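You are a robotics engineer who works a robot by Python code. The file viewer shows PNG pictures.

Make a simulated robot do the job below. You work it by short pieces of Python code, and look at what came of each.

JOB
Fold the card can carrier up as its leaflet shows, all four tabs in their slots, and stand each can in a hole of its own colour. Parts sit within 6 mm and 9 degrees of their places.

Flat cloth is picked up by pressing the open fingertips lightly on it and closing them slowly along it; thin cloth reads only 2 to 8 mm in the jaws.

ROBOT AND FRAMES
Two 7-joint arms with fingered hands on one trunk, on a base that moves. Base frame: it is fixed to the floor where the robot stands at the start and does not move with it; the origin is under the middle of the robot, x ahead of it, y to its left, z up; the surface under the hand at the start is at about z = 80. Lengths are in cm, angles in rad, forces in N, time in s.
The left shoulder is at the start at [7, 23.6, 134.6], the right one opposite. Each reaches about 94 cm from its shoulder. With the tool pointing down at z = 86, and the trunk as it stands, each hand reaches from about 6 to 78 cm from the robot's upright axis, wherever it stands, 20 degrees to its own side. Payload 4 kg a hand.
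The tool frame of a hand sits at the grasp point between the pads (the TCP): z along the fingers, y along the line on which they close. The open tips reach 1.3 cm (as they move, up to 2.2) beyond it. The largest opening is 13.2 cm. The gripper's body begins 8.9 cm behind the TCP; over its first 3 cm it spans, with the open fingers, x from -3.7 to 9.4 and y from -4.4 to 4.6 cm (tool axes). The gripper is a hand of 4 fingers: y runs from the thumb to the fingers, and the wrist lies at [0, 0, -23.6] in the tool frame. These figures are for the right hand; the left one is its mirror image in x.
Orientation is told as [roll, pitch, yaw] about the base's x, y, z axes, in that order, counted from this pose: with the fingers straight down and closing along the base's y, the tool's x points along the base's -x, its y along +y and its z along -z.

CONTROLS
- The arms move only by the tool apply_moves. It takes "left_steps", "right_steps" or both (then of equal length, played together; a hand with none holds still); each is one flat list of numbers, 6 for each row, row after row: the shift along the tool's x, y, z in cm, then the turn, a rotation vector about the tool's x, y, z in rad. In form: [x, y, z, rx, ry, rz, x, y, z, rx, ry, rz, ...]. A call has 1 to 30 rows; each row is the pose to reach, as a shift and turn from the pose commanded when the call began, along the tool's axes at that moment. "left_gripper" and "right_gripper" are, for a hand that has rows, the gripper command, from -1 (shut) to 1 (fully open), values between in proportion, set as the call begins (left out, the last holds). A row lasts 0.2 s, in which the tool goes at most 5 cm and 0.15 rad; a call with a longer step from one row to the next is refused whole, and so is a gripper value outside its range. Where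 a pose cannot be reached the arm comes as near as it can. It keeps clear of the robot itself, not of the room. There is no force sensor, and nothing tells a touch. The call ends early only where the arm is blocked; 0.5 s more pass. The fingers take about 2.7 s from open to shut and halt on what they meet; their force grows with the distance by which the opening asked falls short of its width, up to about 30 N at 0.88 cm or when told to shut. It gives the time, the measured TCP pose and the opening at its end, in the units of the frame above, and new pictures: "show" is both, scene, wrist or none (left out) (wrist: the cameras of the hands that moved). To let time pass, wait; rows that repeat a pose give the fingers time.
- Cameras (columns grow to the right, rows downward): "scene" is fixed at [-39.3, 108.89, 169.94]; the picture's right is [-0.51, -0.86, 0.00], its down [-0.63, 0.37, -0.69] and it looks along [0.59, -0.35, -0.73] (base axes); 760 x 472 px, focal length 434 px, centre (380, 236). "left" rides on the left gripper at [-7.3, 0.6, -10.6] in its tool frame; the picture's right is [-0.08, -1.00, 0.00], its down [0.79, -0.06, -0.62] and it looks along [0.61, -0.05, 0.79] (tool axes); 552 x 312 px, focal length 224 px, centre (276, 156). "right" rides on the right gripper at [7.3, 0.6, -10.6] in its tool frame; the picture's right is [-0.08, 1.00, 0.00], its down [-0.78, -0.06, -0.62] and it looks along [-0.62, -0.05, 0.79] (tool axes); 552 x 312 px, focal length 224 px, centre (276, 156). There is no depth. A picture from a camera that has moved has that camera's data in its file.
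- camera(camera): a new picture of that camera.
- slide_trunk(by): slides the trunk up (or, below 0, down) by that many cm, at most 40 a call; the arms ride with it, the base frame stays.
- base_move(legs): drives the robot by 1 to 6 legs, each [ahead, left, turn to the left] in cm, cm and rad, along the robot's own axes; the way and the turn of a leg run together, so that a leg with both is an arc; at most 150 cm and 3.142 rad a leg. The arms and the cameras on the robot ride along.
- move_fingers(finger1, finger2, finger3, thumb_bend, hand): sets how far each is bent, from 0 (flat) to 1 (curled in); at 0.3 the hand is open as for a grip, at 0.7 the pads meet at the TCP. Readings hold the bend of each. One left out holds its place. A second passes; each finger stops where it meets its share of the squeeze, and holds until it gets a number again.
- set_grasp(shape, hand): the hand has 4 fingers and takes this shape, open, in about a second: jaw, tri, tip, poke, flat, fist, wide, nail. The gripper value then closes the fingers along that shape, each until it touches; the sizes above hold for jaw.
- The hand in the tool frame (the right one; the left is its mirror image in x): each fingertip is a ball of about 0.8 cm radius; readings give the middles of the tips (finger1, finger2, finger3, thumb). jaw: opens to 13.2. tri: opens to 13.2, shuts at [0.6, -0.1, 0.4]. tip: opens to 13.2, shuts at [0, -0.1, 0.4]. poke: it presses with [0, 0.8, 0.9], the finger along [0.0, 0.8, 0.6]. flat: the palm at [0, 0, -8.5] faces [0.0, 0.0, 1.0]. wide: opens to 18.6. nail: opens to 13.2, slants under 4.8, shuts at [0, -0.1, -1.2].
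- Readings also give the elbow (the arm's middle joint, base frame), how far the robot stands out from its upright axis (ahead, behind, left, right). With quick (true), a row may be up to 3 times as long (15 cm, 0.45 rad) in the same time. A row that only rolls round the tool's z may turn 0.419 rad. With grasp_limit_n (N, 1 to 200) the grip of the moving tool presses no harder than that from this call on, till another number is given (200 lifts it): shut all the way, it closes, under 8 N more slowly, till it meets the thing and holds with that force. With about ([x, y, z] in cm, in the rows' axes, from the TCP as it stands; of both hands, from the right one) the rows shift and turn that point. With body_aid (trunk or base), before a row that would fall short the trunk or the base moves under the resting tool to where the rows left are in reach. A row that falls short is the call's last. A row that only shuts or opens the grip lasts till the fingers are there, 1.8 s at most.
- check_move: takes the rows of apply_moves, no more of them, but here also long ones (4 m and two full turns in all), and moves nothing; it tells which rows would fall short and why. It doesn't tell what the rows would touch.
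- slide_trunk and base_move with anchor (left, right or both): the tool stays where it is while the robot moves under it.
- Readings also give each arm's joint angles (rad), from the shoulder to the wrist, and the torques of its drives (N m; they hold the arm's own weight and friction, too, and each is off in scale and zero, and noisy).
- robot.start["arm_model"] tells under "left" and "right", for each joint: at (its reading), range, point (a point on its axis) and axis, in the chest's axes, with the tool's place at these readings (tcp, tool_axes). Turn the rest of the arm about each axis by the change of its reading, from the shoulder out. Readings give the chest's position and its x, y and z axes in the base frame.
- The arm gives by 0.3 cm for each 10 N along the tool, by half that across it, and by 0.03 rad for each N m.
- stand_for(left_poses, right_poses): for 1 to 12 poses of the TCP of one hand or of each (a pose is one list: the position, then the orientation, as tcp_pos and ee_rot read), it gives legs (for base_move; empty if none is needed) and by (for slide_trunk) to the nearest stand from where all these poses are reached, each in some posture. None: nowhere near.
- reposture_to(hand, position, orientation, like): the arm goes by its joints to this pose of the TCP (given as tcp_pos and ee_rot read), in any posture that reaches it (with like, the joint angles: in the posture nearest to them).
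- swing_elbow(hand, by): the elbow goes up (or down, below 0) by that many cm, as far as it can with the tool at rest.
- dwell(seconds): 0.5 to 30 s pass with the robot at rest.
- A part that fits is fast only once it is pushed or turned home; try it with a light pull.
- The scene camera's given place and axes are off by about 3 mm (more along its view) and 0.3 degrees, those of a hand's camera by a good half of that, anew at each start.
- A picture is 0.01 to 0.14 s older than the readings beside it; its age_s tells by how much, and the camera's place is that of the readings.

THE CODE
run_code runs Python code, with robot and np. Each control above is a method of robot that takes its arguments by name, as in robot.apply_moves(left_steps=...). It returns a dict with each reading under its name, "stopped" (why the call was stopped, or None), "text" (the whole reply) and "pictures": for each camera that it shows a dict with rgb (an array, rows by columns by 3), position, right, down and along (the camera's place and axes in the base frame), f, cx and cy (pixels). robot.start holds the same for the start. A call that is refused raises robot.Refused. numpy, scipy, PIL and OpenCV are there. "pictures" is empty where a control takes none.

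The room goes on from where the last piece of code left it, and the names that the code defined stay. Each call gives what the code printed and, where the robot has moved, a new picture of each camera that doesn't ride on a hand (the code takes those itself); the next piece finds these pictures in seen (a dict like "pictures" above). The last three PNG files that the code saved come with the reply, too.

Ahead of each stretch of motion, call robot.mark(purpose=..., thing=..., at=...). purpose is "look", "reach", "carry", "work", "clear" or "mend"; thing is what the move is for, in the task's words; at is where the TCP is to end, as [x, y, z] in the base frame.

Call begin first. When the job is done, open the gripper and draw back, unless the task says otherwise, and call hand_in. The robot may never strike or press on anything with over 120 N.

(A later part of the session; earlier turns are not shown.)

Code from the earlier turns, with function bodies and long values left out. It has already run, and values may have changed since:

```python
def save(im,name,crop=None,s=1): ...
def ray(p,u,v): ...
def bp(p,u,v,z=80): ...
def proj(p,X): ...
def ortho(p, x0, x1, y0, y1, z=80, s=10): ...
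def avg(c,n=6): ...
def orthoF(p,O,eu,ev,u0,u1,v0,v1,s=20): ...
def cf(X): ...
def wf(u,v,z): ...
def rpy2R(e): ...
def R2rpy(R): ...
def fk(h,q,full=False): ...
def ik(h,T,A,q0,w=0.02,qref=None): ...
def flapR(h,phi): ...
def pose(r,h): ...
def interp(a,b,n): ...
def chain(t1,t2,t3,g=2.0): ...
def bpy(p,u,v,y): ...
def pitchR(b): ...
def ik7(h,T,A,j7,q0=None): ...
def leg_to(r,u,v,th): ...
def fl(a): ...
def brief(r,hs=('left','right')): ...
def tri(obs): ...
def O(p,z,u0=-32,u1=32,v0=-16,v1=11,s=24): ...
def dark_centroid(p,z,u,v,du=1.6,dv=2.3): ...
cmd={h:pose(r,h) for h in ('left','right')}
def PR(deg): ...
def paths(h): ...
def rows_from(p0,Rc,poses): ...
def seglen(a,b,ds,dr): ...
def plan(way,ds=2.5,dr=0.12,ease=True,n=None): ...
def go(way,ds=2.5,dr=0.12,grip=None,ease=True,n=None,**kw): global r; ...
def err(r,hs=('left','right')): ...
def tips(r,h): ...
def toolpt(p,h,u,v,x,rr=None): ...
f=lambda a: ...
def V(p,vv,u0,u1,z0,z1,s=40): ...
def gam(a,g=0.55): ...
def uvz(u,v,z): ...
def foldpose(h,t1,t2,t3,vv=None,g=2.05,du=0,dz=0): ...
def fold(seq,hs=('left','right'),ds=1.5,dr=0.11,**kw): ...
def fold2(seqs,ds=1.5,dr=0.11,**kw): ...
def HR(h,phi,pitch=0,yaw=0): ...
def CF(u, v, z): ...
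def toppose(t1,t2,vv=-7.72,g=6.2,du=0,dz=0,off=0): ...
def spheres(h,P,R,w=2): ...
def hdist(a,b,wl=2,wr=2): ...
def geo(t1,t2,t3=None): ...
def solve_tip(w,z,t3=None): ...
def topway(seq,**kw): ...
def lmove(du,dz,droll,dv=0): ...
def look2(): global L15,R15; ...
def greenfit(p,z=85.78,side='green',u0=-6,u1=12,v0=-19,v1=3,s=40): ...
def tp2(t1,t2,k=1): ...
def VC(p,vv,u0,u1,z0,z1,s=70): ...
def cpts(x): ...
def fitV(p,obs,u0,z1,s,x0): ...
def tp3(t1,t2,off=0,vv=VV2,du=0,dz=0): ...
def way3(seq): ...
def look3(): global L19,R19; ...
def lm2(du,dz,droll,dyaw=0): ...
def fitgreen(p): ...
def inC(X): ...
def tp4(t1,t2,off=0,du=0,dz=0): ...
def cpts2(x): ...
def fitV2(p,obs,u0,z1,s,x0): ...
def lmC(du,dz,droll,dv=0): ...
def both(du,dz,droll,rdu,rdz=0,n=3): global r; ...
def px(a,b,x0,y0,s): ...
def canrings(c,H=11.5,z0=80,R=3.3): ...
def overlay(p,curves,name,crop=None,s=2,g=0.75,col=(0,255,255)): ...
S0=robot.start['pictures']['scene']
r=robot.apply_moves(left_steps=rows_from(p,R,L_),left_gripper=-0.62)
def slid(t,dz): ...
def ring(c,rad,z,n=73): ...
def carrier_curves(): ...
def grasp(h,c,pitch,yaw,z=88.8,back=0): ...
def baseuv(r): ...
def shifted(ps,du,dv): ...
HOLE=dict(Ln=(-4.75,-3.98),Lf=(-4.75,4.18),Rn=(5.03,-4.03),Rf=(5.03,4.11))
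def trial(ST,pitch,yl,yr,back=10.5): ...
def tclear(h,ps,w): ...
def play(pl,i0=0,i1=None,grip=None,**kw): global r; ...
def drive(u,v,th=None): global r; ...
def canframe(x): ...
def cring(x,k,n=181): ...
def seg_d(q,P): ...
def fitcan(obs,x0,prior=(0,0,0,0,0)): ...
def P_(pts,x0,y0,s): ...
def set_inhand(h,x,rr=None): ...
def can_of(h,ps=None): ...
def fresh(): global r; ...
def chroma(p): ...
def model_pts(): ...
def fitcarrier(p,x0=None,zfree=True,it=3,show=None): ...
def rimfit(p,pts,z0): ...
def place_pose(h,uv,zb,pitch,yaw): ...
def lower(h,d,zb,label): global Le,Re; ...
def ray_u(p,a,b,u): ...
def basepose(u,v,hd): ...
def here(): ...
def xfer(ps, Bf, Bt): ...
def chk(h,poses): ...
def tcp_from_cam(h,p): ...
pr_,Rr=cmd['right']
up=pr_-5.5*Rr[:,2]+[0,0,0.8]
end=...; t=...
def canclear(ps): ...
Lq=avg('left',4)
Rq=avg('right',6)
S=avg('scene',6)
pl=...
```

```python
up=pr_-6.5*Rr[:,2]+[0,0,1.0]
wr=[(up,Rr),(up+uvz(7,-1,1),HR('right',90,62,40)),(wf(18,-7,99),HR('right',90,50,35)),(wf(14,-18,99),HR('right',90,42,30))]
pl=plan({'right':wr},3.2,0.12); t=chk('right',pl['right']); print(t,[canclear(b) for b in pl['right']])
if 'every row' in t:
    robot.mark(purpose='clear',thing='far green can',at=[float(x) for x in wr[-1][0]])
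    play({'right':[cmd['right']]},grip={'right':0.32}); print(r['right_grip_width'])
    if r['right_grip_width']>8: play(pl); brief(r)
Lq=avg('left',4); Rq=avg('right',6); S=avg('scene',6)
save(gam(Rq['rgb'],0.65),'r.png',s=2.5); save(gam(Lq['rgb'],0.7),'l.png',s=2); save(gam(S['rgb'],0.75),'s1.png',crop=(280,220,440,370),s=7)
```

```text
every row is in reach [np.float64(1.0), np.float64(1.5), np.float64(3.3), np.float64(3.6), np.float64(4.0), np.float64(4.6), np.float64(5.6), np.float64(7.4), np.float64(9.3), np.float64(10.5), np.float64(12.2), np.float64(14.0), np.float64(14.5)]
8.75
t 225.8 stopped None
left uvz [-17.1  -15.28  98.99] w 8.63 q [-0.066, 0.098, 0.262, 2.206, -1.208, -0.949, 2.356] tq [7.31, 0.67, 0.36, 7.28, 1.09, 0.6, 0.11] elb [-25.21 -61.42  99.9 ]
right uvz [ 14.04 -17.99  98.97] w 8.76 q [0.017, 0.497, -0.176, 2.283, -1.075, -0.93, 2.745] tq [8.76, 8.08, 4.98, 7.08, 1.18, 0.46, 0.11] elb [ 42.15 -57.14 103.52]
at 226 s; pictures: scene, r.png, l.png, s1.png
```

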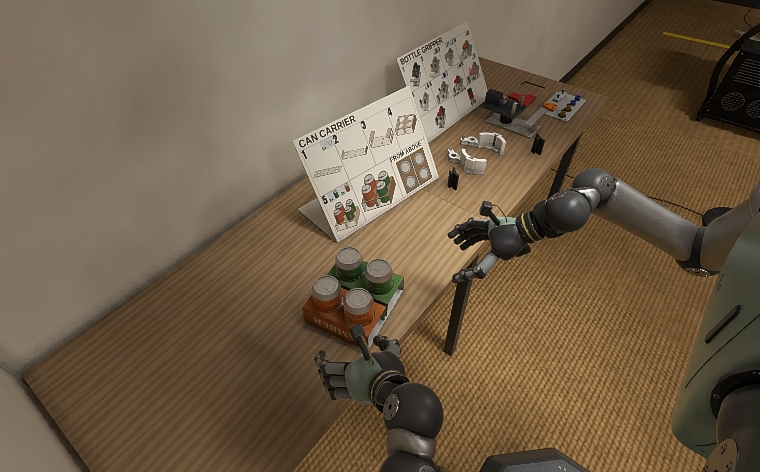

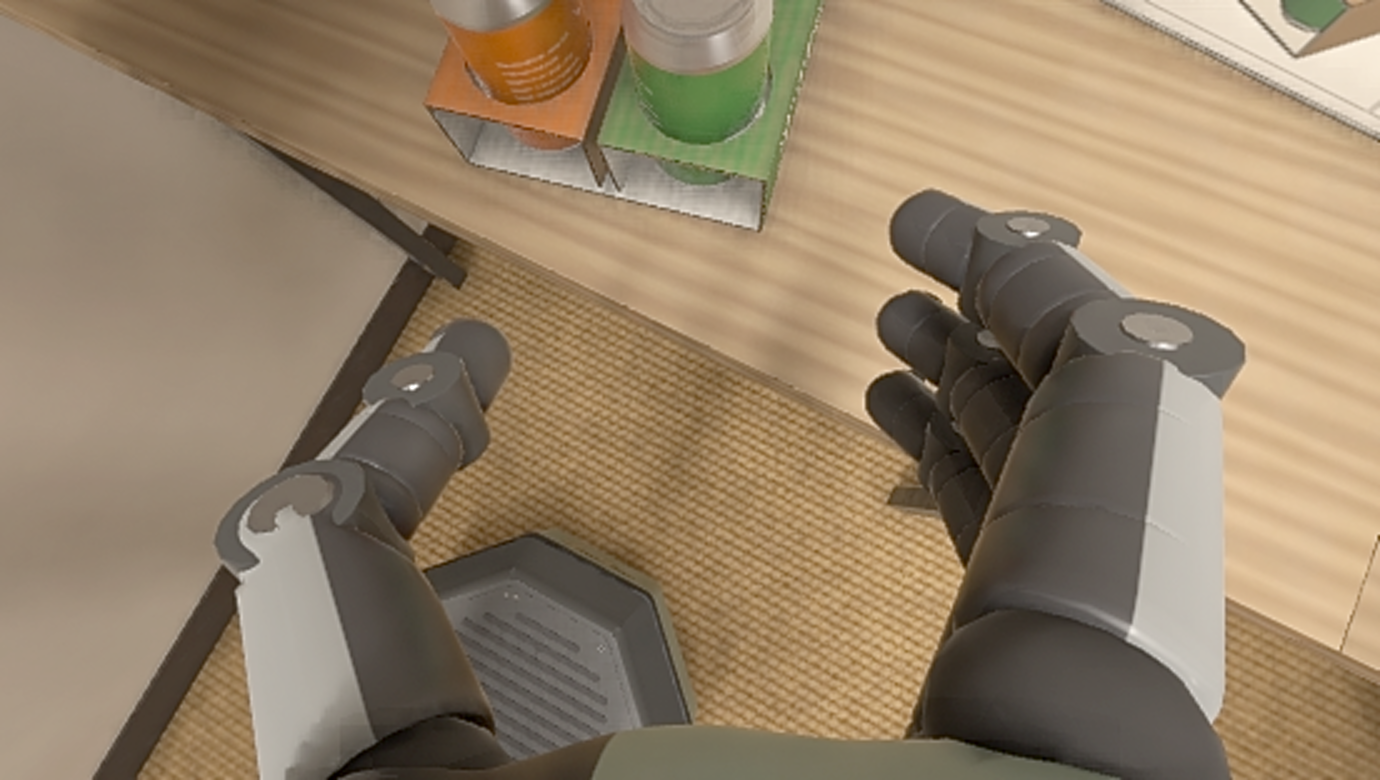

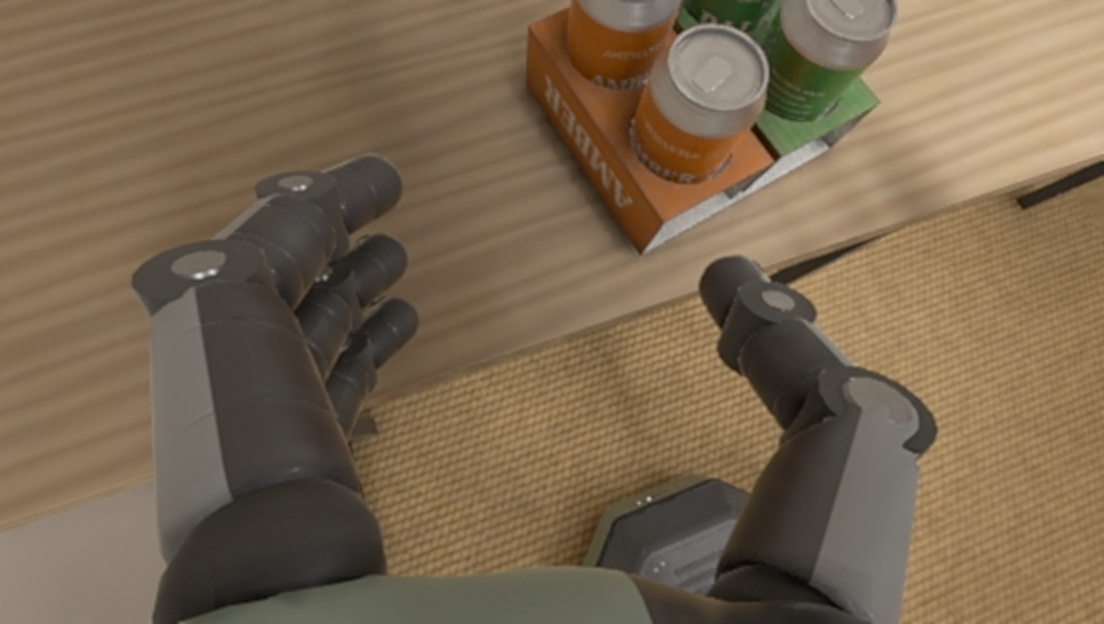

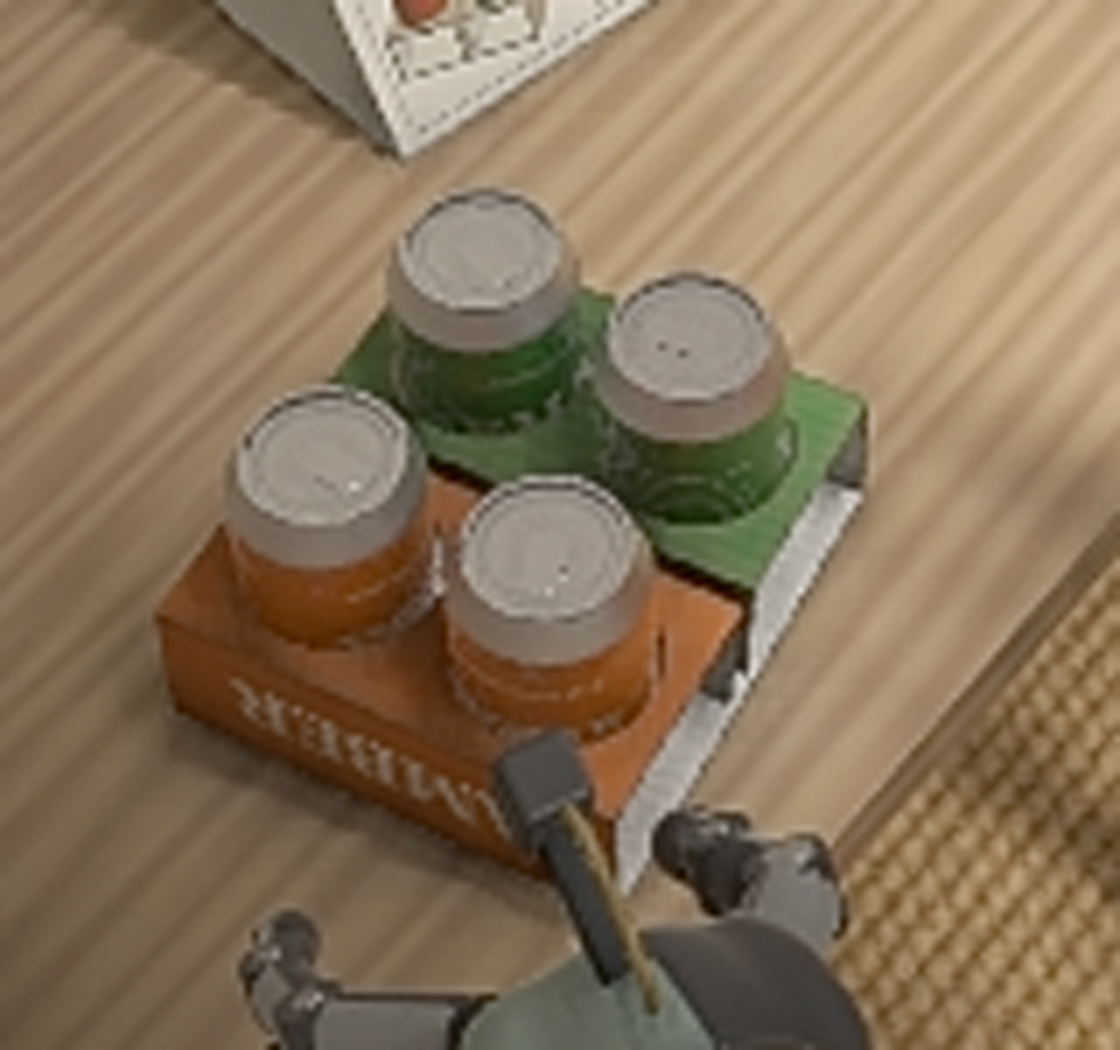

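```python
save(gam(VC(Rq,-8.45,-12,12,78.5,88,55),0.7),'o.png')
tp=dict(Rf=(484,250),Rn=(691,336),Lf=(322,456),Ln=(549,547)); nom=dict(Rf=(5.03,4.08),Rn=(5.03,-4.08),Lf=(-5.03,4.08),Ln=(-5.03,-4.08))
# carrier frame as the scene camera itself sees it (top corners of the green side, outer corners of the orange side)
cn={k:inC(bp(S,*px(a,b,280,220,7),z=85.78)) for k,(a,b) in dict(gNR=(866,400),gNL=(757,590),oNR=(744,610),oFL=(157,617)).items()}; print(cn)
for k,(a,b) in tp.items(): print(k,np.round(inC(bp(S,*px(a,b,280,220,7),z=91.78))[:2]-nom[k],2))
a=gam(S0['rgb'],0.75)[10:260,285:615]; b=gam(S['rgb'],0.75)[10:260,285:615]
save(np.hstack([a,b]),'cmp.png',s=2.2)
```

```text
{'gNR': array([ 9.72, -8.96, 85.78]), 'gNL': array([ 0.85, -9.09, 85.78]), 'oNR': array([-0.05, -9.06, 85.78]), 'oFL': array([-9.06,  8.05, 85.78])}
Rf [ 0.29 -0.55]
Rn [ 0.13 -0.36]
Lf [ 0.45 -0.25]
Ln [ 0.65 -0.27]
at 226 s; pictures: o.png, cmp.png
```

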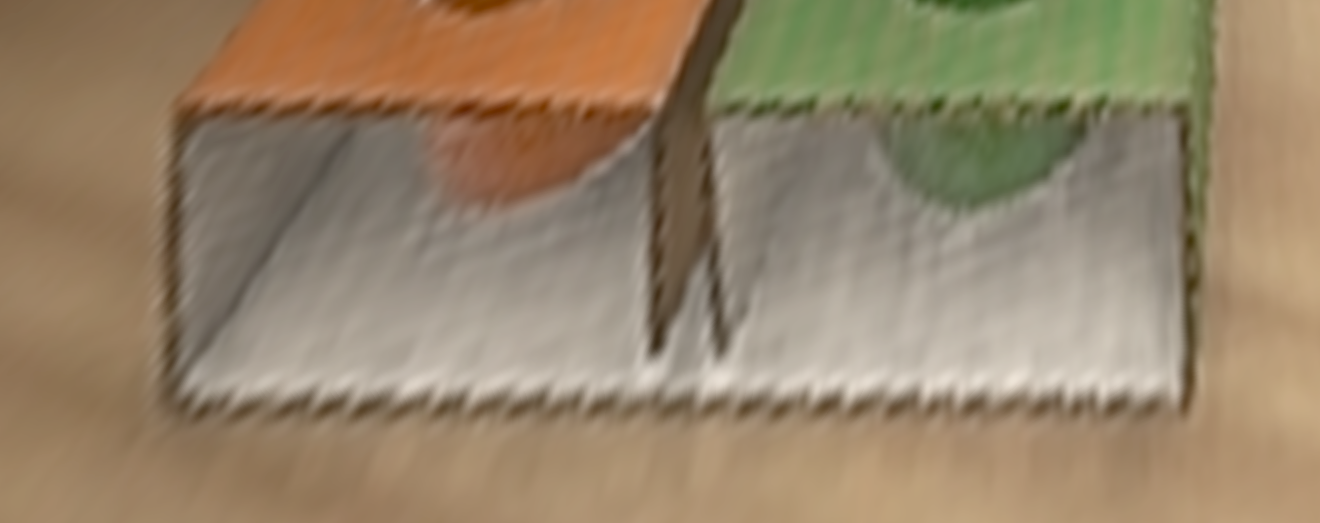

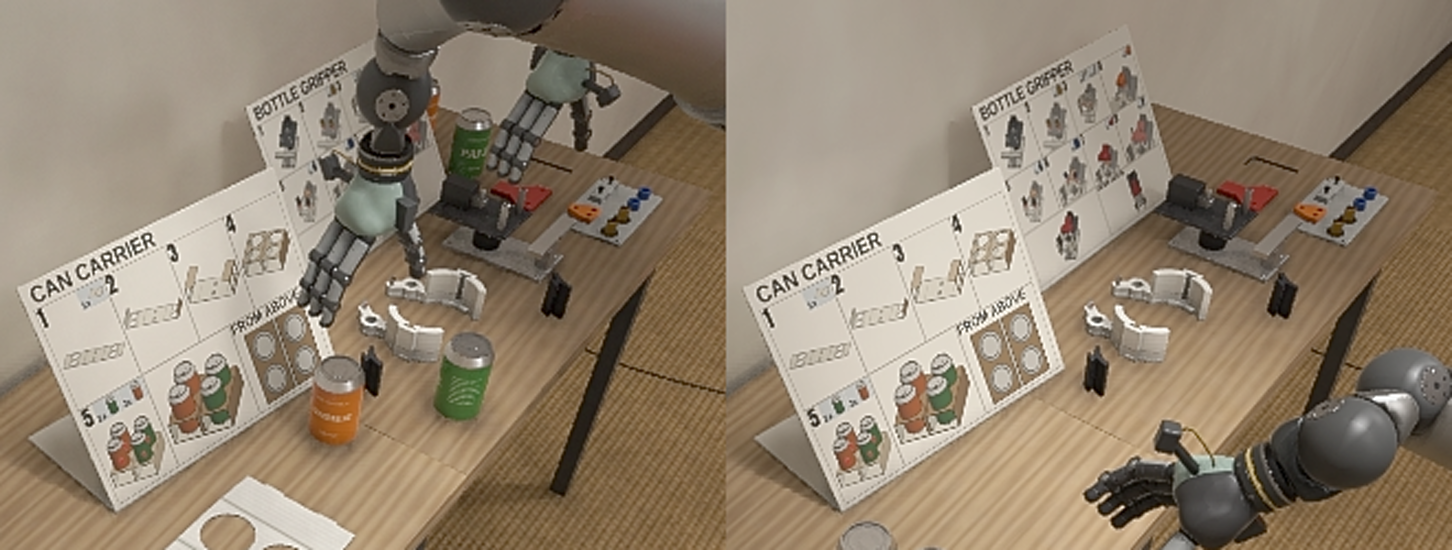

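Request:
hand_in()

```text
Handed in.
```

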